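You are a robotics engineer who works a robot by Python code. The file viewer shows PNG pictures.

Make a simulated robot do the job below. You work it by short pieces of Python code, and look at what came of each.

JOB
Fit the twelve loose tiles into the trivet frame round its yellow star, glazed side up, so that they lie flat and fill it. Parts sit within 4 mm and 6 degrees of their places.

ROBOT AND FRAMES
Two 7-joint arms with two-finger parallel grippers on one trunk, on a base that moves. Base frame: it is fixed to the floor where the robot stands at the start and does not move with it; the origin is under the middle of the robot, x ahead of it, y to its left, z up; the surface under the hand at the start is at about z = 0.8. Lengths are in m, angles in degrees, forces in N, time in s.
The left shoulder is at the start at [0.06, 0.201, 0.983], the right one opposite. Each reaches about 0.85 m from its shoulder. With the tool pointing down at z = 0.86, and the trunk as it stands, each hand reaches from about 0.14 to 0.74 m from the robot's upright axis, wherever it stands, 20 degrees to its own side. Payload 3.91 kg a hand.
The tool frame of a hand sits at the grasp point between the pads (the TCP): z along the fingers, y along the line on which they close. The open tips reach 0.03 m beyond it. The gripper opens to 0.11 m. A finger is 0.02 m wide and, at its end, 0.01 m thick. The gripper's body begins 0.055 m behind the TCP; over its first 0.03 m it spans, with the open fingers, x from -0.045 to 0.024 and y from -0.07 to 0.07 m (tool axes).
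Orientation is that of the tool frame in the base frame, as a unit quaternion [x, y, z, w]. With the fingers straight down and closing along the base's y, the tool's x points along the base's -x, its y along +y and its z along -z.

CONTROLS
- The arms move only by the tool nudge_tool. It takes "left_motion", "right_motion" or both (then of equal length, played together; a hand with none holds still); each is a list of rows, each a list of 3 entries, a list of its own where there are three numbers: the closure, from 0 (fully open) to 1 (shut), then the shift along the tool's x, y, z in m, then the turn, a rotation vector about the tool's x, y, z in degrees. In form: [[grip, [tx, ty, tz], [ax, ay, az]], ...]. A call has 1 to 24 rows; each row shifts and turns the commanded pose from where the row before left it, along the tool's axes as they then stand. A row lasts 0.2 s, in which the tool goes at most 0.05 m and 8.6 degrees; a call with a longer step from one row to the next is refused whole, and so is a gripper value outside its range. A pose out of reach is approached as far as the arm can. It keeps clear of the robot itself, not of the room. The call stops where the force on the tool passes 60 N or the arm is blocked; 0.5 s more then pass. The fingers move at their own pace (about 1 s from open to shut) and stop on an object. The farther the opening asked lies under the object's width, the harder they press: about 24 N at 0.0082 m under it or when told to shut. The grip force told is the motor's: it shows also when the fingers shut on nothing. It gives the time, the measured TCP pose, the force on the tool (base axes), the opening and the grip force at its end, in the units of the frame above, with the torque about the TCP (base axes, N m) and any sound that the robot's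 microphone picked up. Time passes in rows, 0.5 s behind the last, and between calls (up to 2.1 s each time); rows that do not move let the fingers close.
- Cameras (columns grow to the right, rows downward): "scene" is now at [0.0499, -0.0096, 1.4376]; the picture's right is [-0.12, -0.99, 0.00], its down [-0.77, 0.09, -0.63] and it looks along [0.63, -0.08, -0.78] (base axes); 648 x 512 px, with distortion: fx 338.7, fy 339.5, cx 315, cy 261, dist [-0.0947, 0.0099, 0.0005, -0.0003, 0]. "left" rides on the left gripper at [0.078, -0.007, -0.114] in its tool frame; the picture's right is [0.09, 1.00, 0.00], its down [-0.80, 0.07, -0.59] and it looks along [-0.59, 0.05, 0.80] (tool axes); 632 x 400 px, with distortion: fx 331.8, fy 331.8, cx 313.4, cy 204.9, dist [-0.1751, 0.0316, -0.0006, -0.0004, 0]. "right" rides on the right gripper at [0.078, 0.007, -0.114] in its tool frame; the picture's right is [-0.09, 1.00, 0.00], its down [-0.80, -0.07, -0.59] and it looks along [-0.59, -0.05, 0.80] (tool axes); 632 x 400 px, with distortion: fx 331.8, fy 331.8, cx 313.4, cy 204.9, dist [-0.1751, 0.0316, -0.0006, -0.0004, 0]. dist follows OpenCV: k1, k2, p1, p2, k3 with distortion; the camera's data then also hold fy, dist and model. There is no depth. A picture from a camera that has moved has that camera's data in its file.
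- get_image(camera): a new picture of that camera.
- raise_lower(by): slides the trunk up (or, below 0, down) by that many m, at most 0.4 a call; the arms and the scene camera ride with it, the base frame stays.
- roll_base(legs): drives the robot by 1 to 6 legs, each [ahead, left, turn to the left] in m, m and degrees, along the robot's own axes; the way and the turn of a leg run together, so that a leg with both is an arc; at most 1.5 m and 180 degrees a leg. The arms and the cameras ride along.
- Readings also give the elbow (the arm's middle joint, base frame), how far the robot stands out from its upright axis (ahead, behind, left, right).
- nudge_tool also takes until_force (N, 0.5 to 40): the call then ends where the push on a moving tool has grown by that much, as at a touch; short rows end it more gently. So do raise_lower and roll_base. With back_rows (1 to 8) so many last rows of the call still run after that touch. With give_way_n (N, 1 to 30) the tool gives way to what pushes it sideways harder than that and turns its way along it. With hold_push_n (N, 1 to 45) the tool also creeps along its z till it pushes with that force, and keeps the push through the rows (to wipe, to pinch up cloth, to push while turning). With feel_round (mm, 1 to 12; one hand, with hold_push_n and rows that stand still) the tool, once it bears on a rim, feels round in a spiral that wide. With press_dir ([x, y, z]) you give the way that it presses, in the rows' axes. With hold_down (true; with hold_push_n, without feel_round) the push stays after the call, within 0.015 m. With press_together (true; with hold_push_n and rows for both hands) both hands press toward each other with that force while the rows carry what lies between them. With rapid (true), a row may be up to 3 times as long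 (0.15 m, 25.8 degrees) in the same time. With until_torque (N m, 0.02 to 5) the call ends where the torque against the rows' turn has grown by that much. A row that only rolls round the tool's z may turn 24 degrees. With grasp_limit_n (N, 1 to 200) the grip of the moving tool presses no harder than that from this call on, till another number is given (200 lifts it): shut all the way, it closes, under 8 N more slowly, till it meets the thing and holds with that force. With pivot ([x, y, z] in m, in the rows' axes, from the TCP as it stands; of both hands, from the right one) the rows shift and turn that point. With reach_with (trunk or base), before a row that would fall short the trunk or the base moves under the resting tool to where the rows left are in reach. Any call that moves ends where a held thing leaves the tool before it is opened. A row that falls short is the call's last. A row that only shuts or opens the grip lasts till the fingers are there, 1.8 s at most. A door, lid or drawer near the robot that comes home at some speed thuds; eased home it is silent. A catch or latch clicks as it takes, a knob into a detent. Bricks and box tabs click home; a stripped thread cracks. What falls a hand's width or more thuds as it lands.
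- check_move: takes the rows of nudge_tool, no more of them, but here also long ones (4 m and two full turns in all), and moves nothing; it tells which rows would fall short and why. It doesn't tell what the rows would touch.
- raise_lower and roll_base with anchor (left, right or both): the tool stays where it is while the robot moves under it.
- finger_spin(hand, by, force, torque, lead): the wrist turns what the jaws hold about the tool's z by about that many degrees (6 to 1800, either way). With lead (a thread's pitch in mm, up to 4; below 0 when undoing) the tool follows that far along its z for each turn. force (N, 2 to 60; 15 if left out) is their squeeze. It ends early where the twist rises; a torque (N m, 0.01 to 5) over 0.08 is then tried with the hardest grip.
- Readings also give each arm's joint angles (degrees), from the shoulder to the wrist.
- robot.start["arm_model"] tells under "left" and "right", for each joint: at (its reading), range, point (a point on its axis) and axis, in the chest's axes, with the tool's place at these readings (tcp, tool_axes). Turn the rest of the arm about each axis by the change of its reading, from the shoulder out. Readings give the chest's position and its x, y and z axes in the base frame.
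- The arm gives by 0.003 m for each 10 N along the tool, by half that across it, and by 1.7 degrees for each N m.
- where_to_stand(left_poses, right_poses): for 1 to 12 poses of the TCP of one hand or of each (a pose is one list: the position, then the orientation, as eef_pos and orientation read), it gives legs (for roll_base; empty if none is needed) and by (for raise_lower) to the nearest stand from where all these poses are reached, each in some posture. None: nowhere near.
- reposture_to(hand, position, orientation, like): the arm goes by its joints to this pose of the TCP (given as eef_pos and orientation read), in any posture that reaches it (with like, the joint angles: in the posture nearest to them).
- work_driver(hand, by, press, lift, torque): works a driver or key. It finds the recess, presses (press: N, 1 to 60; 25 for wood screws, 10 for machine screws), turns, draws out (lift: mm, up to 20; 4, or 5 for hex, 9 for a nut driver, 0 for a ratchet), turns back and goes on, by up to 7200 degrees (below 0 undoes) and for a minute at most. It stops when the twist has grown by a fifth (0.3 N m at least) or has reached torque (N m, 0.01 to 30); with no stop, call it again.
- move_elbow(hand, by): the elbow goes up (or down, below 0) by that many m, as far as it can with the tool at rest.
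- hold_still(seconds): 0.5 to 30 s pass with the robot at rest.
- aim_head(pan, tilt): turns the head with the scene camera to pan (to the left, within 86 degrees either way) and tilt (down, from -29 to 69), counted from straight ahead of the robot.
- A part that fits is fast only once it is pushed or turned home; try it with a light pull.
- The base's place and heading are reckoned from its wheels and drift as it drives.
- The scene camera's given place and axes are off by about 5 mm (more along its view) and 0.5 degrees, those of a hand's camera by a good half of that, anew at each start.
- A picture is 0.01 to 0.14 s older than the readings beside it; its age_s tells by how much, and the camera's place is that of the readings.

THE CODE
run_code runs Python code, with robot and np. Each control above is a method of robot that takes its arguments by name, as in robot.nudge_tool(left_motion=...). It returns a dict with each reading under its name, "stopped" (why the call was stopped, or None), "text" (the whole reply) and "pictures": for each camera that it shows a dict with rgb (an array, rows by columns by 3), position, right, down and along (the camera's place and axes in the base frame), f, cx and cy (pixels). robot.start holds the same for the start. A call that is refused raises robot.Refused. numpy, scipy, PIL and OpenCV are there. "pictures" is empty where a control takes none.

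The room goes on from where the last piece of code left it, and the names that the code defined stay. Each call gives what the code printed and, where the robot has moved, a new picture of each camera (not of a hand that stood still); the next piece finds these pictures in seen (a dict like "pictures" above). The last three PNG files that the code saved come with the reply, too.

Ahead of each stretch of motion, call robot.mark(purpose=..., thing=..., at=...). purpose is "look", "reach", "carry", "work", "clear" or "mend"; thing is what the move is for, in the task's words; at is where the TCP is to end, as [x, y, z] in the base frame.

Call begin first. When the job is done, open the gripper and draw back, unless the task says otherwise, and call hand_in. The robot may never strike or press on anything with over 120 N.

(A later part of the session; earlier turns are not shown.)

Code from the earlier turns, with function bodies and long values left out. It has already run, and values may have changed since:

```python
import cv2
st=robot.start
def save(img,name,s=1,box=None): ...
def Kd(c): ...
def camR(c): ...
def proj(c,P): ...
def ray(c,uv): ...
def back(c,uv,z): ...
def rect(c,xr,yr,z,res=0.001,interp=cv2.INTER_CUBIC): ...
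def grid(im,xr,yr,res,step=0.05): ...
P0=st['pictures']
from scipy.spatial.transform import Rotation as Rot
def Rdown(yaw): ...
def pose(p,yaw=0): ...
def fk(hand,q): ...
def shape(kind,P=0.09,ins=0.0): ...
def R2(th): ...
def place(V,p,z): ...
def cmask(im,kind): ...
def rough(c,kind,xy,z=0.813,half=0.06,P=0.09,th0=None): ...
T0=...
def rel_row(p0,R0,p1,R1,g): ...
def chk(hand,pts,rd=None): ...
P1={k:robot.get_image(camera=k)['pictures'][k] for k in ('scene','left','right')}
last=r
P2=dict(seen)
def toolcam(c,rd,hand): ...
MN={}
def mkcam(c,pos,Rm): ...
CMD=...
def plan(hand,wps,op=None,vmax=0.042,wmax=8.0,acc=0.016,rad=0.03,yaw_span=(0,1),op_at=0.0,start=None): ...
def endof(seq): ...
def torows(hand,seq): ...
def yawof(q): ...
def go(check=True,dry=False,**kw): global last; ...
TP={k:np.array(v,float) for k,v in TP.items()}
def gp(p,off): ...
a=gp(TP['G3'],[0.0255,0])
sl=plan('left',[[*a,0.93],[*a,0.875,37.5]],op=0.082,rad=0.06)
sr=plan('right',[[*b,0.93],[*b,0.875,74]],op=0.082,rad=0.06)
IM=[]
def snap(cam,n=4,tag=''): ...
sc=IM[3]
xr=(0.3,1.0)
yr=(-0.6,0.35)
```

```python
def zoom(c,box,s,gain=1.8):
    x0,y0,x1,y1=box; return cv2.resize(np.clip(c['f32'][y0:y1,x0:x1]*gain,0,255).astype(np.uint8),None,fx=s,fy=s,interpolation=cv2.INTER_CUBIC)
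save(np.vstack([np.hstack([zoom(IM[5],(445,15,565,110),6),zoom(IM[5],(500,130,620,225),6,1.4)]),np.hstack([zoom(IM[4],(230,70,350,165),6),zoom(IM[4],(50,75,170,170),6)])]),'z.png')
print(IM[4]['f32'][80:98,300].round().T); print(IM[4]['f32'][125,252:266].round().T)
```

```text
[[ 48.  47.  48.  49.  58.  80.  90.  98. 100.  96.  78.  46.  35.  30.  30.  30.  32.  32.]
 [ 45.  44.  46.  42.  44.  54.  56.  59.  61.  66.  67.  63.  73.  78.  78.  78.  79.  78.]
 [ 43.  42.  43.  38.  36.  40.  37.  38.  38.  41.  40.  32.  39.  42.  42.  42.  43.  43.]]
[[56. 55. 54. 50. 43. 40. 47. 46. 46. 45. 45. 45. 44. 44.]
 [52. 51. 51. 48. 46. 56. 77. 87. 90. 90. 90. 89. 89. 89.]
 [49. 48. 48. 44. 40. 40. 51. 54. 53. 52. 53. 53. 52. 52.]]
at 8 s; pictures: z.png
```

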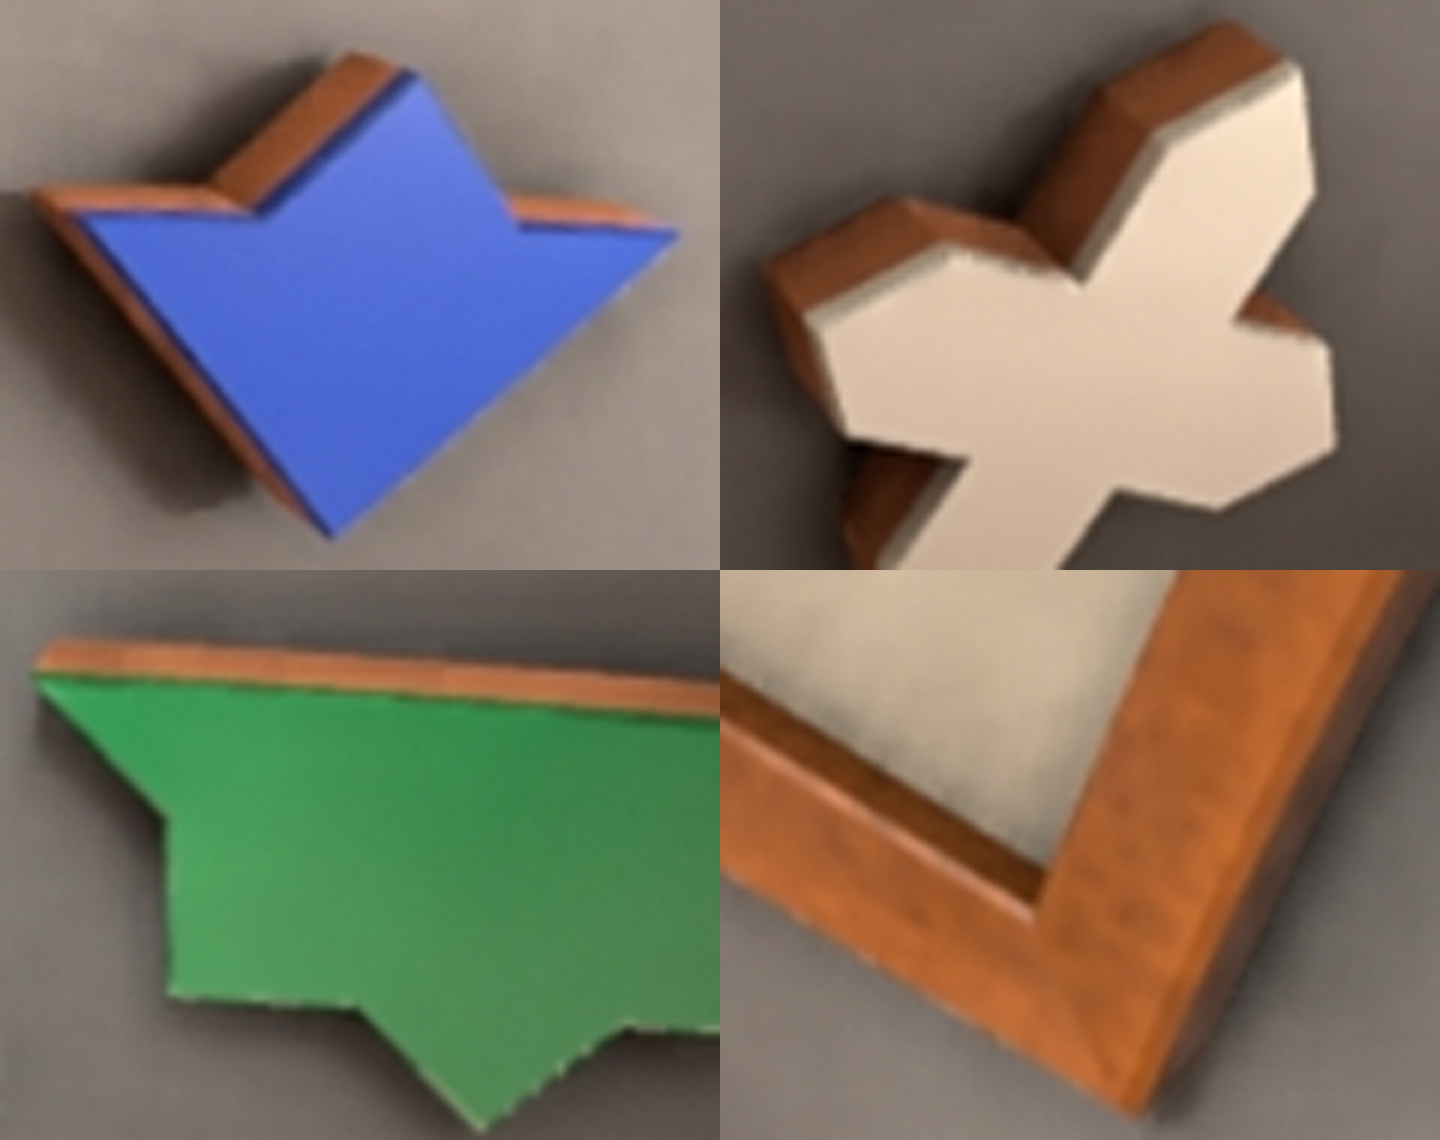

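```python
from scipy.ndimage import map_coordinates
def inpoly(V,Q):
    x,y=Q[...,0],Q[...,1]; ins=np.zeros(x.shape,bool)
    for i in range(len(V)):
        (x1,y1),(x2,y2)=V[i,:2],V[(i+1)%len(V),:2]
        ins^=((y1>y)!=(y2>y))&(x<(x2-x1)*(y-y1)/(y2-y1+1e-15)+x1)
    return ins
PAR={}; PRI={}
def setp(k,v,s):
    PAR[k]=np.atleast_1d(np.array(v,float)).copy(); PRI[k]=(PAR[k].copy(),np.broadcast_to(np.array(s,float),PAR[k].shape).copy())
setp('P',0.0905,0.003); setp('ins',0.0005,0.001); setp('zt',0.814,0.01); setp('zs',0.822,0.01); setp('th',0.014,0.004)
setp('fr',[0.091,0.007],[0.003,0.005])   # inner half size, star top above rim top
for k in 'CGBS': setp('e'+k,[0.0013,0.0],[0.0007,0.15])
setp('eb',0,0.2); setp('odo',[0,0,0],[0.004,0.004,0.4])
for cam,s in (('left',0.6),('right',0.6),('scene',1.2)): setp('m'+cam,np.zeros(6),np.array([0.005]*3+[0.5]*3)*s)
OBJ={}
def addobj(name,p,zk): OBJ[name]=dict(kind=name[0],z=zk); setp('o'+name,p,[0.03,0.03,20])
for k,p in TP.items(): addobj(k,p,'zs' if k=='S' else 'zt')
addobj('G4b',[0.776,-0.353,270],'zt')
def camof(c,V=None):
    V=V or PAR; m=V['m'+c['cam']]; n=V['n%d'%c['id']]
    Rm=c['R0']; pos=c['position']+m[:3]@Rm
    Rm=Rot.from_rotvec(np.radians(m[3:])).as_matrix()@Rm
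    Rn=Rot.from_rotvec(np.radians(n[3:])).as_matrix(); Rm=Rm@Rn.T; pos=pos+n[:3]
    if c.get('stand',1)==0:
        o=V['odo']; Rz=np.eye(3); Rz[:2,:2]=R2(o[2]); pos=Rz@pos+[o[0],o[1],0]; Rm=Rm@Rz.T
    return mkcam(c,pos,Rm)
def camR(c): return np.array([c['right'],c['down'],c['along']],float)
def ortho(M): u,_,vt=np.linalg.svd(M); return u@vt
def occmask(c):
    H,W=c['rgb'].shape[:2]; m=np.zeros((H,W),np.uint8)
    if c['cam']!='scene':
        ct=mkcam(c,*MN[c['cam']]); o=c['rd'][c['cam']+'_opening']/2
        for sg in (-1,1):
            for z0,z1,t in ((-0.055,0.0305,0.0105),(-0.055,0.001,0.0155)):
                B=np.array([[x,sg*y,z] for x in (-0.0103,0.0103) for y in (o-0.0003,o+t) for z in (z0,z1)])
                cv2.fillConvexPoly(m,cv2.convexHull(proj(ct,B).astype(np.float32)).astype(np.int32),1)
        pl=np.array([[20,400],[60,280],[90,225],[135,226],[135,235],[320,246],[525,256],[556,315],[600,400]]) if c['cam']=='left' else np.array([[35,400],[72,300],[98,249],[135,249],[135,253],[320,243],[500,230],[540,226],[568,285],[615,400]])
        cv2.fillPoly(m,[pl],1); m=cv2.dilate(m,np.ones((7,7)))
    m[:4]=1;m[-4:]=1;m[:,:4]=1;m[:,-4:]=1
    return m
def geom(name,V=None):
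    V=V or PAR
    if name=='F':
        return place(shape('Q',V['fr'][0])[::-1],V['oS'],V['zs'][0]-V['fr'][1])
    o=OBJ[name]; return place(shape(o['kind'],V['P'][0],V['ins'][0]),V['o'+name],V[o['z']][0])
def hidden(cp,X,prisms):
    hid=np.zeros(len(X),bool)
    for name,G in prisms:
        zt=G[0,2]; dz=zt-X[:,2]; m=dz>0.0003
        if not m.any(): continue
        z0=np.maximum(X[:,2],zt-PAR['th'][0])
        for f in (0.2,0.6,1.0):
            z=z0+(zt-z0)*f; Q=X+(cp-X)*((z-X[:,2])/(cp[2]-X[:,2]))[:,None]
            if name=='F':
                Go=place(shape('Q',PAR['fr'][0]+0.018),PAR['oS'],0); hid|=m&inpoly(Go,Q)&~inpoly(G,Q)
            else: hid|=m&inpoly(G,Q)
    return hid
def edgez(name,typ,V):
    if name=='F': return np.where(typ==2,-(V['th'][0]-V['fr'][1]),0.0)
    return np.choose(typ,[0.0,-V['e'+name[0]][0],-V['th'][0]])
def okcol(kind,I):
    r,g,b=I.T+1
    return {'G':(g>r*1.15)&(g>b*1.15),'B':(b>r*1.25)&(b>g*1.15),'S':(r>b*2)&(g>r*0.58),'C':(b>r*0.62)&(r>95),'T':(r>g*1.3)&(r>b*1.6)}[kind]
def measure(c,name,search=2.0):
    cc=camof(c); G=geom(name); cp=cc['position']; n=len(G); L=[]
    for i in range(n):
        A,B=G[i],G[(i+1)%n]; e=(B-A)/np.linalg.norm(B-A); N=np.array([e[1],-e[0],0]); face=(cp-A)@N>0
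        for typ in (([2] if name=='F' else [1,2]) if face else [0]):
            dz=np.array([0,0,edgez(name,np.array([typ]),PAR)[0]])
            uv=proj(cc,np.array([A+dz,B+dz])); ln=min(np.linalg.norm(uv[1]-uv[0]),500)
            if ln<5.5: continue
            mg=min(3.0,ln*0.35); ts=np.linspace(mg/ln,1-mg/ln,max(2,int((ln-2*mg)/2)))
            for t in ts: L.append((i,typ,t,*(A+dz+(B-A)*t),*e,*N))
    if not L: return None
    L=np.array(L); X,E,N=L[:,3:6],L[:,6:9],L[:,9:12]; typ=L[:,1].astype(int)
    uv=proj(cc,X); tg=proj(cc,X+E*1e-4)-uv; tg/=np.linalg.norm(tg,axis=1,keepdims=True)+1e-12
    nr=np.c_[tg[:,1],-tg[:,0]]; sc_=((proj(cc,X+N*1e-4)-uv)*nr).sum(1); nr*=np.sign(sc_)[:,None]; ppm=np.abs(sc_)/1e-4+1
    H,W=c['occ'].shape; Qc=(X-cp)@camR(cc).T
    ok=(uv[:,0]>0)&(uv[:,0]<W-1)&(uv[:,1]>0)&(uv[:,1]<H-1)&(np.hypot(Qc[:,0],Qc[:,1])<1.5*Qc[:,2])
    ok[ok]&=c['occ'][uv[ok,1].astype(int),uv[ok,0].astype(int)]==0
    pr=[(k,geom(k)) for k in c['objs']+c.get('blk',[])]; pr=[p for p in pr if p[0]=='F' or name=='F' or np.linalg.norm(p[1].mean(0)-G.mean(0))<0.2]
    ok&=~hidden(cp,X+N*(3.0/ppm)[:,None],pr)&~hidden(cp,X+N*2e-4,pr)&~hidden(cp,X-N*(3.0/ppm)[:,None],[p for p in pr if p[0]!=name])
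    band=np.abs(((proj(cc,X+[0,0,PAR['th'][0]*(0.5 if name=='F' else 0.85)])-uv)*nr).sum(1))
    ok&=(typ!=2)|(band>3.5)|(name=='F'); ok&=(typ!=1)|(band>2.5)|(band<0.3)|(name[0]=='C')|(c['cam']=='scene')
    L,uv,nr,typ=L[ok],uv[ok],nr[ok],typ[ok]
    if len(L)<3: return None
    st_=0.2; s=np.arange(-search-3,search+3.01,st_); Q=uv[:,None]+nr[:,None]*s[None,:,None]
    I=np.stack([map_coordinates(c['f32'][...,k],[Q[...,1],Q[...,0]],order=1,mode='nearest') for k in range(3)],-1)
    w=10; j=np.arange(15,len(s)-15); Iin,Iout=I[:,j-w],I[:,j+w]
    kin=lambda Z:np.where(((typ==2)|(name=='F'))[:,None],okcol('T',Z.reshape(-1,3)).reshape(Z.shape[:2]),okcol(name[0] if name!='F' else 'T',Z.reshape(-1,3)).reshape(Z.shape[:2]))
    good=kin(Iin)
    if name[0]=='C': good&=(typ==2)[:,None]|(Iin.sum(-1)>1.25*Iout.sum(-1))
    good&=~kin(Iout)|((name[0]=='C')&(typ!=2))[:,None]|((name[0]=='S')&(typ==1))[:,None]
    score=np.linalg.norm(I[:,j-4]-I[:,j+4],axis=-1)*good
    jb=j[score.argmax(1)]; ok=score.max(1)>8; ar=np.arange(len(L)); off=np.zeros(len(L))
    for it in range(2):
        a_,b_=I[ar,jb-w],I[ar,jb+w]; d=a_-b_; kk=np.arange(-w,w+1)
        t=((I[ar[:,None],jb[:,None]+kk]-b_[:,None])*d[:,None]).sum(-1)/((d*d).sum(1)[:,None]+1e-6)
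        t=np.clip((t-0.5)*1.6+0.5,0,1); off=s[jb]+(t.sum(1)-len(kk)/2)*st_
        jb=np.clip(np.round((off-s[0])/st_).astype(int),w,len(s)-w-1)
    ok&=(np.abs(off)<search)&(np.linalg.norm(d,axis=1)>14)
    if ok.sum()<4: return None
    L,uv,nr,typ,off=L[ok],uv[ok],nr[ok],typ[ok],off[ok]; ei=L[:,0].astype(int)
    key=ei*3+typ; cnt=np.bincount(key)[key]
    sig=np.sqrt(0.15**2+0.10**2*cnt)*np.choose(typ,[1,1.4,2.0])*(1.5 if c['cam']=='scene' else 1)
    return dict(c=c,name=name,ei=ei,typ=typ,t=L[:,2],uv=uv+nr*off[:,None],nr=nr,sig=sig)
def bkeys(b):
    c=b['c']; k=['m'+c['cam'],'n%d'%c['id'],'th']+(['odo'] if c.get('stand',1)==0 else [])
    return k+(['fr','oS','zs'] if b['name']=='F' else ['P','ins','o'+b['name'],OBJ[b['name']]['z'],'e'+b['name'][0],'eb'])
def bres(b,V):
    if 'fun' in b: return b['fun'](V)
    G=geom(b['name'],V); A=G[b['ei']]; B=G[(b['ei']+1)%len(G)]; X=A+(B-A)*b['t'][:,None]; X[:,2]+=edgez(b['name'],b['typ'],V)
    r=((b['uv']-proj(camof(b['c'],V),X))*b['nr']).sum(1)
    if b['name']!='F': r=r-np.where(b['typ']==2,V['eb'][0],V['e'+b['name'][0]][1])
    return r
def solve(blocks,free=None,iters=4,cs=0.5):
    keys=sorted({k for b in blocks for k in (b.get('keys') or bkeys(b)) if free is None or k in free}); ix={}; n=0
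    for k in keys: ix[k]=np.arange(n,n+len(PAR[k])); n+=len(PAR[k])
    for it in range(iters):
        Hs=np.eye(n); g=np.zeros(n)
        for k in keys: g[ix[k]]=(PAR[k]-PRI[k][0])/PRI[k][1]
        for b in blocks:
            ks=[k for k in (b.get('keys') or bkeys(b)) if k in ix]
            if not ks: continue
            r=bres(b,PAR); J=[]
            for k in ks:
                for i in range(len(PAR[k])):
                    v=PAR[k][i]; PAR[k][i]=v+1e-4*PRI[k][1][i]; J.append((bres(b,PAR)-r)/1e-4); PAR[k][i]=v
            J=np.array(J).T; w=1/b['sig']**2
            if 'fun' not in b: w=w/(1+(r/max(cs,1.5*np.median(np.abs(r))))**2)
            id_=np.concatenate([ix[k] for k in ks]); Hs[np.ix_(id_,id_)]+=J.T@(J*w[:,None]); g[id_]+=J.T@(w*r)
        d=-np.linalg.solve(Hs,g)
        for k in keys: PAR[k]+=d[ix[k]]*PRI[k][1]
    sd=np.sqrt(np.diag(np.linalg.inv(Hs))); return {k:sd[ix[k]]*PRI[k][1] for k in keys}
def reg(c,objs,stand=1):
    c['R0']=ortho(camR(c)); c['stand']=stand; c['objs']=list(objs); c['occ']=occmask(c)
    setp('n%d'%c['id'],np.zeros(6),[0.0005]*3+[0.1]*3)
def meas_all(c,search): c['blocks']=[b for b in (measure(c,k,search) for k in c['objs']) if b]; return c['blocks']
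def overlay(c,box=(80,0,560,260),s=3,gain=1.4,extra=()):
    im=zoom(c,box,s,gain); cc=camof(c); f=lambda uv:np.round(((uv-box[:2]+0.5)*s-0.5)*16).astype(np.int32)
    for G,col in [(geom(k),(0,255,255)) for k in c['objs']]+[(G,(255,0,255)) for G in extra]:
        D=np.concatenate([G[i]+(G[(i+1)%len(G)]-G[i])*np.linspace(0,1,8)[:,None] for i in range(len(G))]); uv=proj(cc,D)
        if np.abs(uv).max()<3000: cv2.polylines(im,[f(uv)],True,col,1,cv2.LINE_AA,4)
    for b in c.get('blocks',[]):
        for u,r in zip(f(b['uv']),bres(b,PAR)): cv2.circle(im,tuple(map(int,u)),20,(255,0,0) if abs(r)>0.6 else (255,255,0),-1,cv2.LINE_AA,4)
    return im
objs0=list(TP)+['F']; objs1=[k if k!='G4' else 'G4b' for k in objs0]
for c in IM[:3]: reg(c,objs0)
for c in IM[3:6]: reg(c,objs1)
for P in (P0,P1):
    for cam in P:
        c=dict(P[cam]); c.update(f32=c['rgb'].astype(np.float32),cam=cam,tag='start',rd=st,id=len(IM),cmd=None); IM.append(c); reg(c,objs0,0)
# seed the scene camera's offset
PAR['mscene'][:3]=IM[0]['R0']@np.array([-0.005,-0.006,0])
import time; t0=time.time()
for se in (5,3,2):
    B=[b for c in IM for b in meas_all(c,se)]; sd=solve(B,iters=3)
print(time.time()-t0)
def rep(sd,pre=('n',)):
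    for k in sd:
        if not k.startswith(pre): print(k,PAR[k].round(5).tolist(),'+-',sd[k].round(5).tolist())
rep(sd)
for c in IM: print(c['id'],c['cam'],PAR['n%d'%c['id']],{b['name']:round(float(np.sqrt(np.mean(bres(b,PAR)**2))),2) for b in c['blocks']})
save(overlay(IM[4],(0,0,480,260)),'l.png'); save(overlay(IM[5],(150,0,630,300)),'r.png'); save(overlay(IM[1],(200,0,460,210),5),'h.png')
```

```text
9.504109859466553
P [0.09011] +- [0.00016]
eB [0.00148, -0.03795] +- [0.00018, 0.03175]
eC [0.00041, 0.19859] +- [0.0001, 0.02102]
eG [0.00172, -0.08621] +- [0.00014, 0.02624]
eS [-0.0002, 0.11858] +- [0.0003, 0.04194]
eb [-0.23223] +- [0.07963]
fr [0.09019, 0.0089] +- [0.00013, 0.0003]
ins [0.00055] +- [4e-05]
mleft [0.00216, -0.004, -0.00225, 0.28069, -0.04318, 0.02767] +- [0.00073, 0.00136, 0.00163, 0.06747, 0.08085, 0.08795]
mright [-0.00018, -0.00241, -0.00335, 0.13774, 0.11115, 0.18817] +- [0.0007, 0.00128, 0.00163, 0.05835, 0.07439, 0.08809]
mscene [-0.0035, 0.00524, -3e-05, 0.09189, -0.68229, 0.05295] +- [0.00112, 0.00146, 0.00168, 0.06647, 0.08422, 0.08705]
oB1 [0.39283, 0.21186, 15.03013] +- [0.00093, 0.00091, 0.22626]
oB2 [0.54517, 0.22371, 355.33246] +- [0.00089, 0.00081, 0.23322]
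oB3 [0.48035, -0.34645, 222.24707] +- [0.00073, 0.00077, 0.25843]
oB4 [0.65395, -0.45836, 208.26733] +- [0.00072, 0.00075, 0.14736]
oC1 [0.532, -0.0684, 88.34717] +- [0.00067, 0.0007, 0.11784]
oC2 [0.57856, -0.20783, 7.82079] +- [0.00063, 0.00067, 0.11152]
oC3 [0.60798, -0.37373, 58.26513] +- [0.00068, 0.00071, 0.10667]
oC4 [0.86399, 0.24008, 89.35752] +- [0.00093, 0.00075, 0.17752]
oG1 [0.49898, 0.10241, 195.35684] +- [0.00079, 0.00077, 0.14398]
oG2 [0.47526, -0.27386, 158.0178] +- [0.00069, 0.00075, 0.1572]
oG3 [0.70913, 0.22748, 37.85684] +- [0.00087, 0.00074, 0.11565]
oG4 [0.77041, -0.45239, 254.69094] +- [0.00073, 0.00079, 0.2373]
oG4b [0.77293, -0.35582, 273.93593] +- [0.00069, 0.00073, 0.4302]
oS [0.72474, 0.04848, 4.00733] +- [0.00071, 0.00066, 0.10305]
odo [-0.00226, 0.00059, -0.0134] +- [0.00054, 0.00065, 0.05587]
th [0.0144] +- [0.00019]
zs [0.82422] +- [0.00199]
zt [0.81285] +- [0.00198]
0 scene [ 0.     -0.0001  0.0001 -0.0318  0.0095  0.0033] {'C1': 0.11, 'C2': 0.14, 'C3': 0.12, 'C4': 0.09, 'G1': 0.28, 'G2': 0.46, 'G3': 0.17, 'G4': 0.29, 'B1': 0.14, 'B2': 0.22, 'B3': 0.16, 'B4': 0.22, 'S': 0.12, 'F': 0.21}
1 left [ 0.0003 -0.0001  0.0004 -0.0238  0.0369 -0.0286] {'C2': 0.14, 'C3': 0.16, 'C4': 0.11, 'G3': 0.21, 'G4': 0.88, 'B2': 0.19, 'B4': 0.62, 'S': 0.1, 'F': 0.65}
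2 right [-0.0002  0.0005  0.0003 -0.0297  0.0256  0.007 ] {'C1': 0.06, 'C2': 0.17, 'C3': 0.12, 'C4': 0.27, 'G3': 0.42, 'G4': 0.19, 'B4': 0.17, 'S': 0.41, 'F': 0.6}
3 scene [ 0.     -0.      0.0001 -0.0381  0.0039  0.0113] {'C1': 0.12, 'C2': 0.12, 'C3': 0.1, 'C4': 0.13, 'G1': 0.21, 'G2': 0.47, 'G3': 0.16, 'G4b': 0.48, 'B1': 0.18, 'B2': 0.24, 'B3': 0.18, 'B4': 0.25, 'S': 0.16, 'F': 0.2}
4 left [-0.0002 -0.0003  0.0003 -0.025  -0.0059 -0.0082] {'C4': 0.79, 'G3': 0.46, 'F': 0.12}
5 right [ 0.0001 -0.     -0.0004  0.0161  0.123   0.0372] {'C1': 0.63, 'C2': 0.58, 'C3': 0.55, 'G4b': 0.92, 'B4': 0.49}
6 scene [-0.      0.0001 -0.0002  0.0253 -0.0037 -0.0257] {'C1': 0.09, 'C2': 0.13, 'C3': 0.09, 'C4': 0.9, 'G1': 0.34, 'G2': 0.41, 'G3': 0.2, 'B1': 0.25, 'B2': 0.28, 'B3': 0.31, 'B4': 0.11, 'S': 0.06, 'F': 0.24}
7 right [ 0.0003 -0.0003  0.0001 -0.0826 -0.0052 -0.0214] {'C1': 0.25, 'C2': 0.2, 'C3': 0.24, 'G1': 0.42, 'G2': 0.26, 'G3': 0.47, 'B2': 0.47, 'B3': 0.23, 'F': 0.15}
8 left [-0.0002  0.0004 -0.0004  0.0199 -0.1347 -0.0159] {'C1': 0.13, 'C2': 0.25, 'C3': 0.5, 'G1': 0.21, 'G2': 0.6, 'G3': 0.34, 'G4': 1.57, 'B1': 0.2, 'B2': 0.29, 'S': 0.33, 'F': 0.16}
9 scene [-0.      0.      0.0001  0.0293 -0.0056  0.0003] {'C1': 0.11, 'C2': 0.08, 'C3': 0.15, 'C4': 0.45, 'G1': 0.24, 'G2': 0.23, 'G3': 0.16, 'G4': 0.66, 'B1': 0.16, 'B2': 0.21, 'B3': 0.2, 'B4': 0.17, 'S': 0.1, 'F': 0.24}
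10 left [ 0.0001 -0.0002 -0.0003  0.0319  0.0564  0.0583] {'C1': 0.13, 'C2': 0.15, 'C3': 0.31, 'C4': 0.07, 'G1': 0.14, 'G2': 0.38, 'G3': 0.23, 'G4': 0.74, 'B1': 0.14, 'B2': 0.16, 'B3': 0.38, 'B4': 0.8, 'S': 0.07, 'F': 0.25}
11 right [-0.0002 -0.     -0.     -0.0343 -0.0519 -0.0129] {'C1': 0.13, 'C2': 0.15, 'C3': 0.13, 'G1': 0.25, 'G2': 0.18, 'G3': 0.35, 'G4': 0.28, 'B1': 0.36, 'B2': 0.32, 'B3': 0.14, 'S': 0.13, 'F': 0.17}
at 8 s; pictures: l.png, r.png, h.png
```

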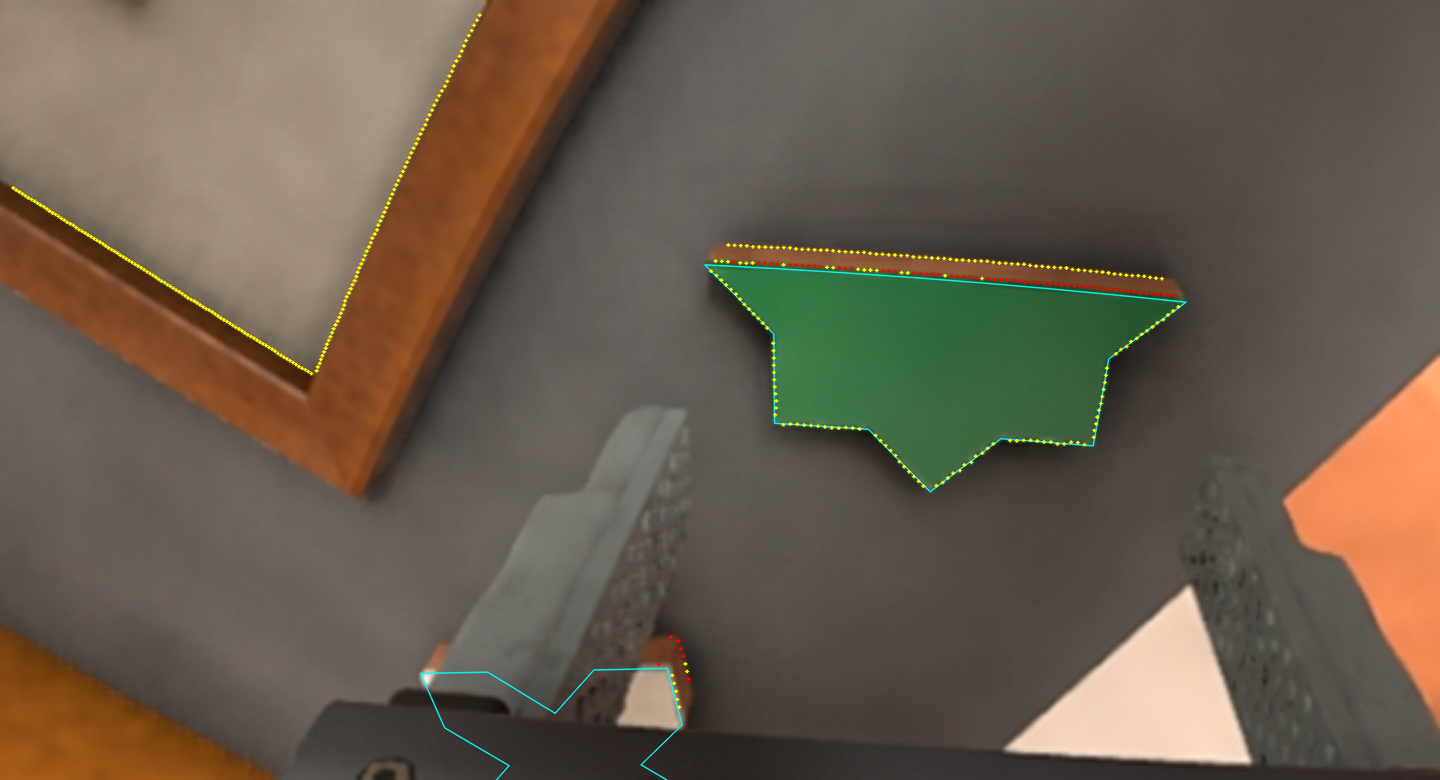

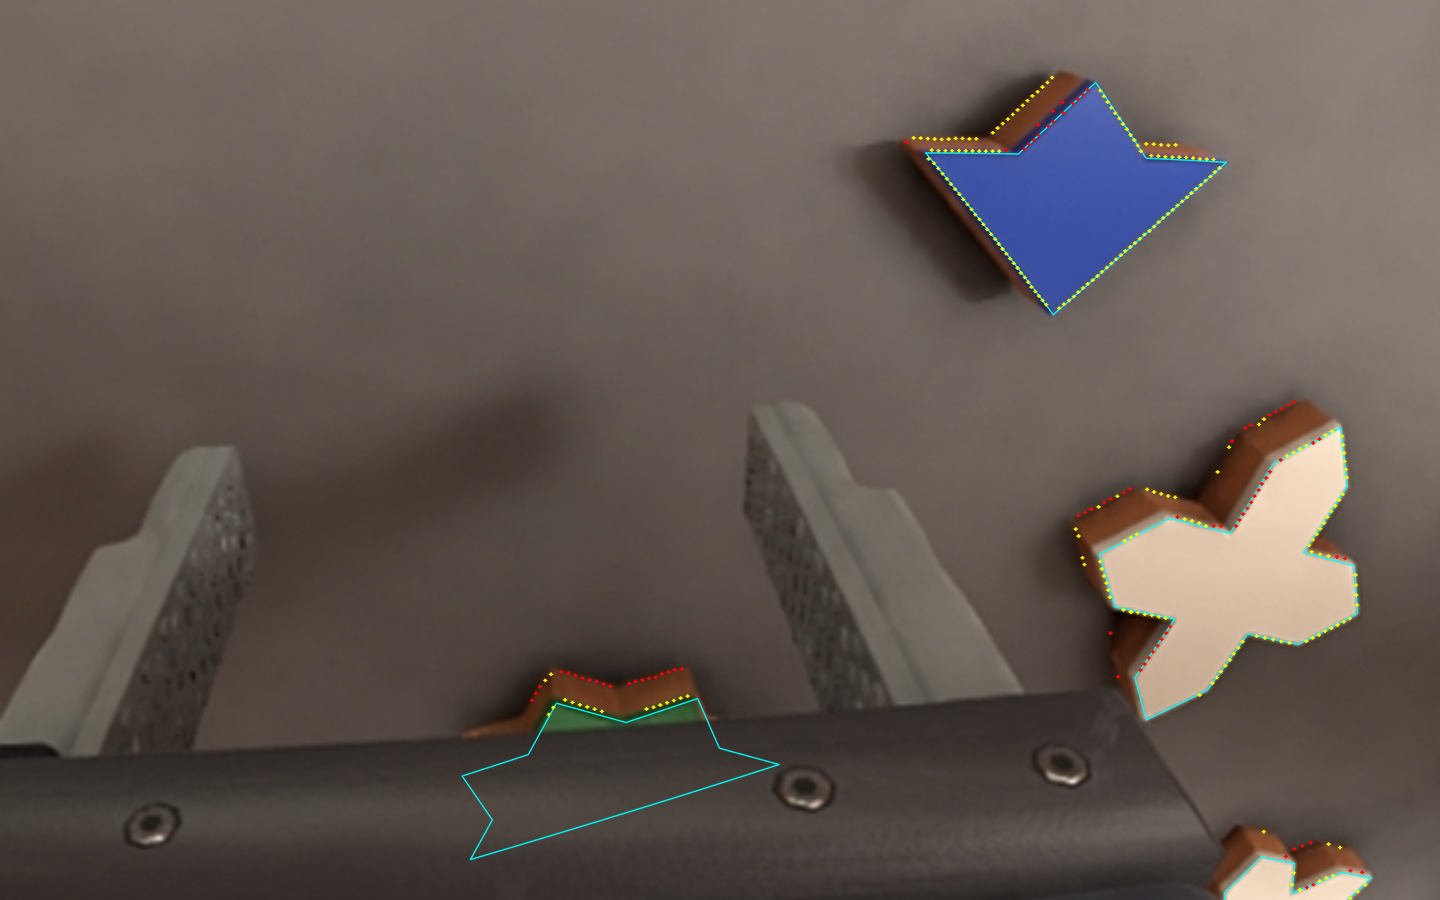

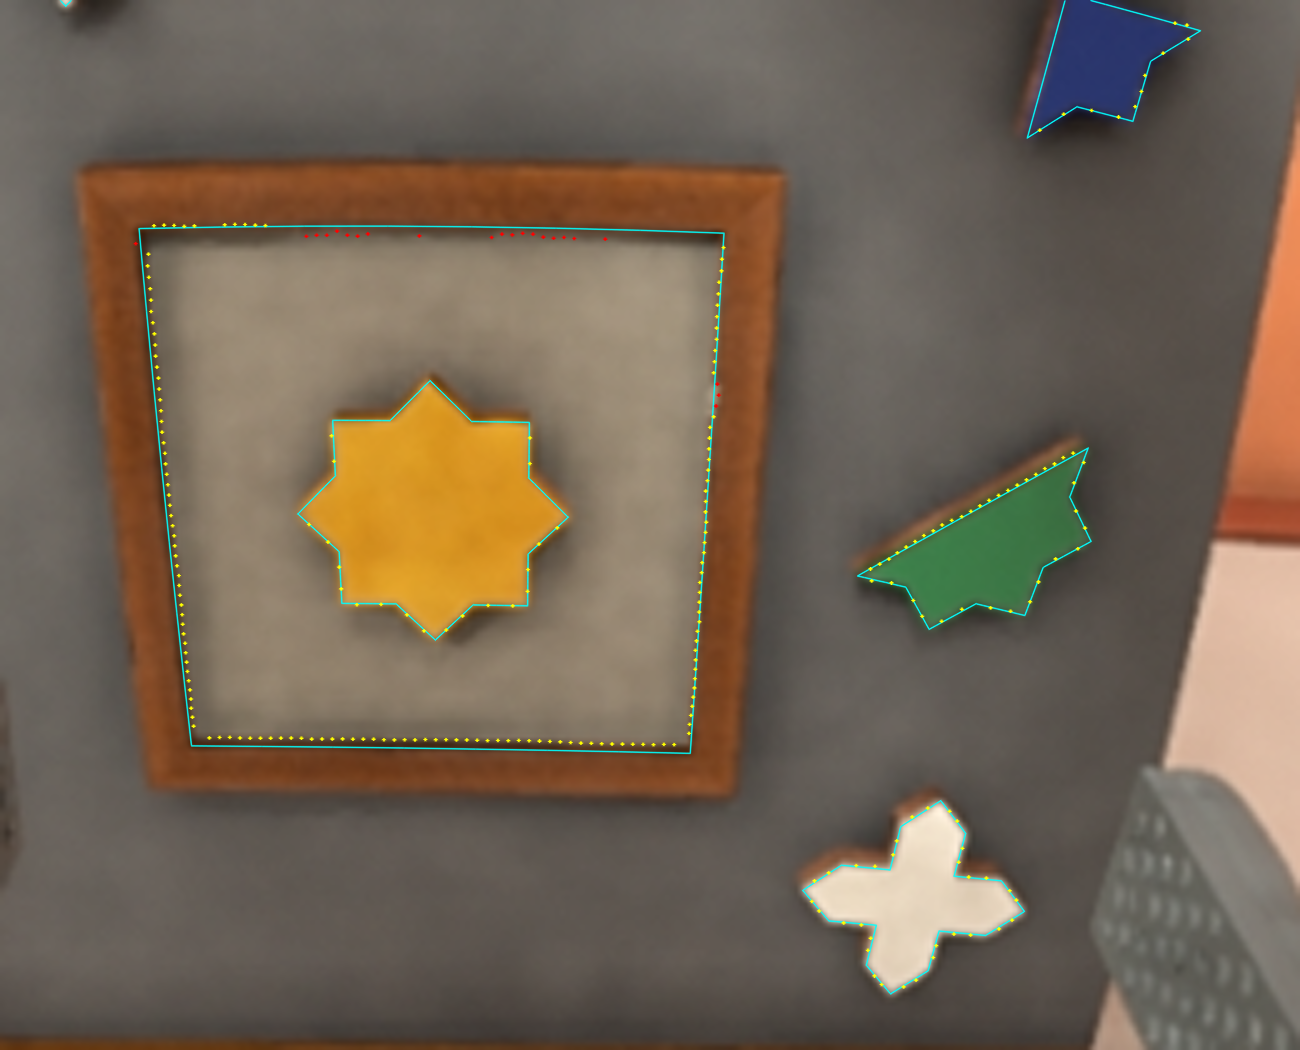

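```python
def mount(hand,V=None):
    V=V or PAR; m=V['m'+hand]; t,Rm=MN[hand]
    return t+m[:3]@Rm, Rot.from_rotvec(np.radians(m[3:])).as_matrix()@Rm
FP=np.array([[x,y,0.03] for x in (-0.01,0.01) for y in (-0.055,0.055)])
FB=[]
for hand,d in (('left',[0,1.1]),('right',[1.8,0.2])):
    uv=proj(mkcam(P0[hand],*MN[hand]),FP)+d
    FB.append(dict(fun=(lambda V,hand=hand,uv=uv:(uv-proj(mkcam(P0[hand],*mount(hand,V)),FP)).ravel()),keys=['m'+hand],sig=np.full(8,0.6)))
setp('ins',[0.00055,0.0004],0.001)
def tshape(kind,V=None):
    V=V or PAR; S=shape(kind,V['P'][0]); n=len(S); d=np.full(n,V['ins'][0])
    if kind=='G': d[-1]=V['ins'][1]
    if kind=='B': d[0]=d[-1]=V['ins'][1]
    E=np.roll(S,-1,0)-S; E/=np.linalg.norm(E,axis=1,keepdims=True); N=np.c_[E[:,1],-E[:,0]]
    return S-np.linalg.solve(np.stack([N,np.roll(N,1,0)],1),np.c_[d,np.roll(d,1)][...,None])[...,0]
def geom(name,V=None):
    V=V or PAR
    if name=='F': return place(shape('Q',V['fr'][0])[::-1],V['oS'],V['zs'][0]-V['fr'][1])
    o=OBJ[name]; return place(tshape(o['kind'],V),V['o'+name],V[o['z']][0])
for c in IM:
    if c['cam']!='scene': PRI['n%d'%c['id']][1][:]=[0.002]*3+[0.2]*3
for se in (3,2):
    B=[b for c in IM for b in meas_all(c,se)]; sd=solve(B+FB,iters=4)
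rep(sd)
for c in IM: print(c['id'],c['cam'],PAR['n%d'%c['id']],sd['n%d'%c['id']])
```

```text
P [0.08986] +- [0.00025]
eB [0.00141, -0.02432] +- [0.00019, 0.03396]
eC [0.00039, 0.20348] +- [0.0001, 0.02401]
eG [0.00173, -0.08629] +- [0.00014, 0.02722]
eS [-0.00015, 0.11037] +- [0.0003, 0.04281]
eb [-0.2651] +- [0.08077]
fr [0.0899, 0.00889] +- [0.00023, 0.0003]
ins [0.00056, 0.00057] +- [6e-05, 6e-05]
mleft [-1e-05, -0.00138, -7e-05, 0.28717, -0.00142, -0.00935] +- [0.00037, 0.00034, 0.00043, 0.10558, 0.10972, 0.09678]
mright [-0.00052, -0.00039, -0.00023, 0.11386, 0.11951, 0.07729] +- [0.00037, 0.00032, 0.00043, 0.09811, 0.10963, 0.09618]
mscene [-0.00394, 0.00303, 0.00399, 0.08097, -0.73594, 0.00273] +- [0.0012, 0.00098, 0.00131, 0.06825, 0.09139, 0.09377]
oB1 [0.39703, 0.21072, 14.97561] +- [0.00111, 0.00123, 0.23486]
oB2 [0.54888, 0.22239, 355.27904] +- [0.00105, 0.00118, 0.24143]
oB3 [0.48358, -0.34581, 222.21673] +- [0.00098, 0.00103, 0.26655]
oB4 [0.65657, -0.45755, 208.16001] +- [0.00107, 0.00115, 0.15962]
oC1 [0.53542, -0.06872, 88.26862] +- [0.00085, 0.00087, 0.13393]
oC2 [0.58167, -0.20777, 7.74215] +- [0.00086, 0.00087, 0.1271]
oC3 [0.6108, -0.3732, 58.18386] +- [0.00097, 0.00102, 0.12328]
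oC4 [0.86669, 0.23832, 89.29779] +- [0.00129, 0.00128, 0.18978]
oG1 [0.50272, 0.10158, 195.28132] +- [0.00094, 0.00102, 0.15695]
oG2 [0.47863, -0.27346, 157.95757] +- [0.00092, 0.00095, 0.1686]
oG3 [0.71233, 0.22597, 37.78395] +- [0.0011, 0.00119, 0.1293]
oG4 [0.77263, -0.45181, 254.60003] +- [0.00117, 0.00119, 0.24585]
oG4b [0.77497, -0.35589, 273.91277] +- [0.00113, 0.00107, 0.43342]
oS [0.72766, 0.04752, 3.93505] +- [0.00097, 0.00095, 0.11831]
odo [-0.00164, 0.00129, -0.02187] +- [0.00085, 0.001, 0.08024]
th [0.01444] +- [0.00019]
zs [0.82495] +- [0.00118]
zt [0.81352] +- [0.00118]
0 scene [ 0.      0.      0.0001 -0.0175  0.0172  0.0095] [0.0004 0.0004 0.0004 0.0567 0.0574 0.0638]
1 left [ 0.0008  0.0009 -0.0003 -0.0024  0.098  -0.0433] [0.001  0.001  0.0009 0.0982 0.1063 0.0986]
2 right [-0.0005  0.0016  0.0008 -0.1035 -0.0021  0.0318] [0.001  0.0009 0.0008 0.0964 0.108  0.0962]
3 scene [-0.      0.0001  0.0001 -0.0245  0.0109  0.0138] [0.0004 0.0005 0.0004 0.0572 0.0577 0.0638]
4 left [-0.001  -0.0025  0.0007  0.0137 -0.0099 -0.0131] [0.0011 0.0012 0.0009 0.142  0.1341 0.1122]
5 right [ 0.0012 -0.0019  0.0005 -0.0115  0.2362  0.0695] [0.0012 0.0013 0.001  0.103  0.1204 0.099 ]
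6 scene [-0.     -0.     -0.0002  0.0097 -0.0186 -0.0327] [0.0004 0.0005 0.0004 0.0568 0.0575 0.0653]
7 right [ 0.0003  0.      0.001  -0.1448 -0.0162  0.0111] [0.0009 0.0009 0.0008 0.095  0.1005 0.0992]
8 left [-0.0006  0.001  -0.0013  0.0107 -0.2112 -0.0309] [0.0009 0.001  0.0008 0.0979 0.1076 0.1005]
9 scene [ 0.     -0.0001 -0.0001  0.0167 -0.0055 -0.0034] [0.0004 0.0005 0.0004 0.057  0.0574 0.0652]
10 left [ 0.0001  0.0002 -0.0013  0.0401  0.0558  0.053 ] [0.0009 0.001  0.0009 0.0969 0.1031 0.1   ]
11 right [-0.0004  0.0004  0.0004 -0.1018 -0.0923  0.017 ] [0.0009 0.0009 0.0008 0.0957 0.0999 0.0991]
at 8 s; pictures: none, as the robot has not moved
```

```python
def toolof(c,V=None):
    cc=camof(c,V); t,Rm=mount(c['cam'],V); Rt=camR(cc).T@Rm
    return cc['position']-Rt@t, np.degrees(np.arctan2(-Rt[0,1],Rt[1,1])), Rt
def wrap(a,m=360): return (a+m/2)%m-m/2
OFF={}
def upd_off(c):
    p,y,Rt=toolof(c); OFF[c['cam']]=(p-c['cmd']['p'],wrap(y-c['cmd']['yaw']))
    print(c['cam'],'true-cmd mm',(OFF[c['cam']][0]*1e3).round(2),'yaw',round(OFF[c['cam']][1],2),'tilt',np.degrees(Rt[:2,2]).round(2),'n',(PAR['n%d'%c['id']]*[1e3,1e3,1e3,1,1,1]).round(2))
def tocmd(hand,xy,z,yaw): return [*(np.array([xy[0],xy[1],z])-OFF[hand][0]),yaw-OFF[hand][1]]
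def hold(seq,n,op=None): return list(seq)+[(seq[-1][0],seq[-1][1],seq[-1][2] if op is None else op)]*n
def here(hand): return [(CMD[hand]['p'],CMD[hand]['yaw'],CMD[hand]['op'])]
def mark(purpose,thing,w): robot.mark(purpose=purpose,thing=thing,at=[float(v) for v in w[:3]])
upd_off(IM[4]); upd_off(IM[5])
zt=PAR['zt'][0]
wl=tocmd('left',gp(PAR['oG3'],[0.025,0]),zt-0.0095+0.03,PAR['oG3'][2])
wr=tocmd('right',gp(PAR['oG4b'],[0.025,0]),0.868,PAR['oG4b'][2]-180)
print(wl,wr)
mark('reach','green half-star tile',wl)
go(left=hold(hold(plan('left',[wl],acc=0.009),1),1,0.05),right=plan('right',[wr]))
cl=snap('left',2,'grasp G3'); cr=snap('right',2,'hover G4b')
```

```text
left true-cmd mm [-2.24 -1.51  1.47] yaw -0.1 tilt [-0.19  0.1 ] n [-0.95 -2.5   0.66  0.01 -0.01 -0.01]
right true-cmd mm [-1.73 -3.51  2.22] yaw 0.1 tilt [0.01 0.03] n [ 1.22 -1.92  0.54 -0.01  0.24  0.07]
[np.float64(0.7343303168424126), np.float64(0.24280129543812623), np.float64(0.8325525712751607), np.float64(37.88601949028172)] [np.float64(0.7784065763948587), np.float64(-0.37732262863043275), np.float64(0.8657826709163772), np.float64(93.81511760753793)]
left n 7 cmd [0.7343 0.2428 0.8326] 37.89 | err mm [-1.   0.8  2.2] yaw 0.03 tilt [-0.11 -0.04] F [0.5, 0.5, -0.2] T [-0.03, 0.01, -0.01] op 0.0618 24.3 J [7.8, 53.3, -13.7, 83.0, -13.1, 39.7, 31.9]
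right n 7 cmd [ 0.7784 -0.3773  0.8658] 93.82 | err mm [-1.3  2.   0.2] yaw 0.07 tilt [-0.32 -0.01] F [-0.2, 0.5, 1.0] T [-0.01, 0.0, 0.02] op 0.0822 0.0 J [16.6, 54.5, 9.9, 74.5, -35.5, 53.1, -82.6]
t 10.0 stopped None chest [0.2074, -0.0825, 1.1031] ["left joints allow a turn about the tool's z of: [230.0, -190.0]", "right joints allow a turn about the tool's z of: [310.0, -100.0]"]
at 10 s; pictures: scene, right, left
```

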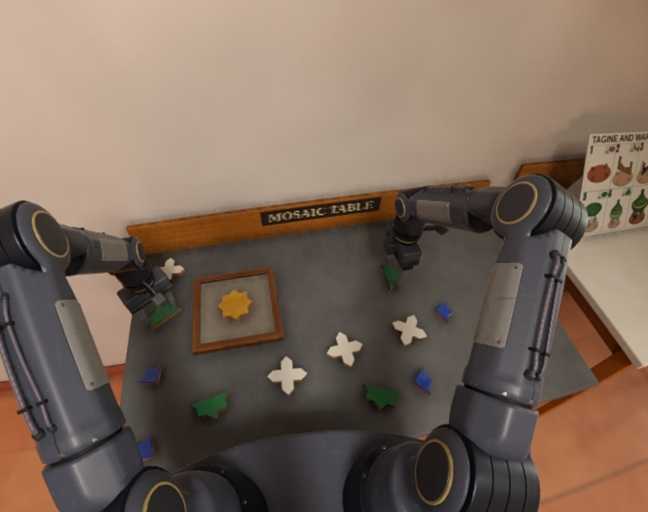

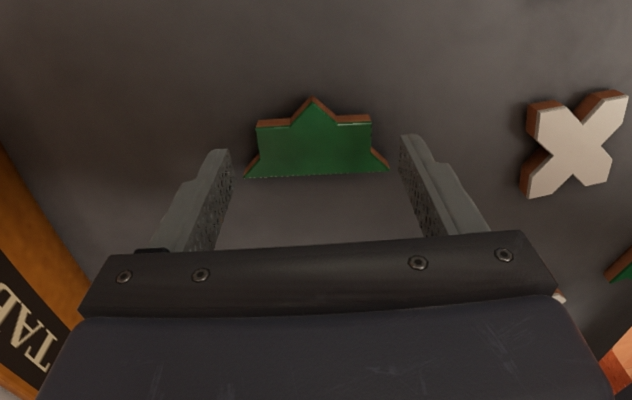

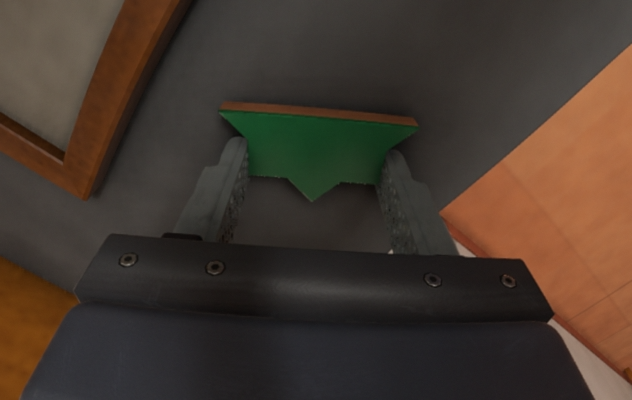

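```python
FLIP=np.diag([-1.,1,-1]); CUR=[None]
def heldpose(name,c,V=None):
    V=V or PAR; p,y,Rt=toolof(c,V); Rl=Rt@FLIP; h=V['o'+name]
    return p+Rl@h[:3], Rl@Rot.from_euler('zxy',h[3:6],degrees=True).as_matrix()
def geom(name,V=None):
    V=V or PAR
    if name=='F': return place(shape('Q',V['fr'][0])[::-1],V['oS'],V['zs'][0]-V['fr'][1])
    o=OBJ[name]; S=tshape(o['kind'],V)
    if o.get('held'):
        p,R=heldpose(name,CUR[0],V); return S@R[:,:2].T+p
    return place(S,V['o'+name],V[o['z']][0])
_bres,_measure,_overlay=bres,measure,overlay
def bres(b,V): CUR[0]=b.get('c'); return _bres(b,V)
def measure(c,name,search=2.0): CUR[0]=c; return _measure(c,name,search)
def overlay(c,*a,**k): CUR[0]=c; return _overlay(c,*a,**k)
def addheld(name,goff,rel,ztop):
    OBJ[name]=dict(kind=name[0],z='zt',held=True); o=-R2(rel)@np.array(goff)
    setp('o'+name,[o[0],o[1],ztop,rel,0,0],[0.003,0.002,0.003,3,0.4,0.4])
def reg2(c,objs):
    reg(c,objs); k='n%d'%c['id']
    if c['cam']!='scene':
        PRI[k][1][:]=[0.0025]*3+[0.15,0.15,0.3]
        prev=[d for d in IM if d['cam']==c['cam'] and d.get('cmd') and d.get('blocks') and d is not c]
        d=min(prev,key=lambda d:np.linalg.norm(d['cmd']['p']-c['cmd']['p'])+0.001*abs(d['cmd']['yaw']-c['cmd']['yaw'])); PAR[k][:3]=PAR['n%d'%d['id']][:3]
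def fit(c,objs,free=(),searches=(7,4,2),extra=(),show=True):
    if 'R0' not in c: reg2(c,objs)
    c['objs']=list(objs); fr=['n%d'%c['id']]+['o'+k for k in free]
    old=[b for d in IM if d is not c for b in d.get('blocks',[]) if b['name'] in free and not OBJ[b['name']].get('held')]
    for se in searches: sd=solve(meas_all(c,se)+old+list(extra),fr,iters=3,cs=max(0.5,se/4))
    if show:
        print(c['id'],c['tag'],{b['name']:(len(b['t']),round(float(np.sqrt(np.mean(bres(b,PAR)**2))),2)) for b in c['blocks']})
        for k in free:
            if 'o'+k in sd: print('  ',k,PAR['o'+k].round(5).tolist(),'+-',sd['o'+k].round(5).tolist())
    if c['cam']!='scene': upd_off(c)
    return sd
def ontable(name,c,zk='zt'):
    def f(V):
        p,R=heldpose(name,c,V); return np.array([(p[2]-V[zk][0])*1e3,*np.degrees(R[:2,2])])
    return dict(fun=f,keys=['o'+name,zk,'n%d'%c['id'],'m'+c['cam']],sig=np.array([0.1,0.15,0.15]))
WORLD=list(objs1); XB=[]
WORLD.remove('G3'); addheld('G3h',[0.025,0],0,-0.0205)
XB.append(ontable('G3h',cl)); fit(cl,WORLD+['G3h'],['G3h'],extra=XB[-1:])
fit(cr,WORLD,['G4b'])
save(np.vstack([overlay(cl,(60,40,540,230)),overlay(cr,(150,40,630,230))]),'o.png')
```

```text
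12 grasp G3 {'F': (157, 0.12), 'G3h': (261, 0.9)}
   G3h [-0.02657, -0.00011, -0.01907, -0.30157, -0.14124, -0.26086] +- [0.00016, 7e-05, 0.00026, 0.09516, 0.17382, 0.13144]
left true-cmd mm [ 0.34 -2.24 -0.02] yaw -0.05 tilt [-0.16 -0.  ] n [ 1.08 -1.69 -0.6  -0.09  0.14 -0.04]
13 hover G4b {'C3': (164, 0.49), 'G2': (37, 0.37), 'G4b': (227, 0.5)}
   G4b [0.77656, -0.35603, 272.05321] +- [0.00011, 9e-05, 0.08652]
right true-cmd mm [-0.57 -2.08  0.56] yaw 0.21 tilt [-0.61 -0.06] n [ 1.1  -2.72 -0.81  0.06  0.34  0.13]
at 10 s; pictures: o.png
```

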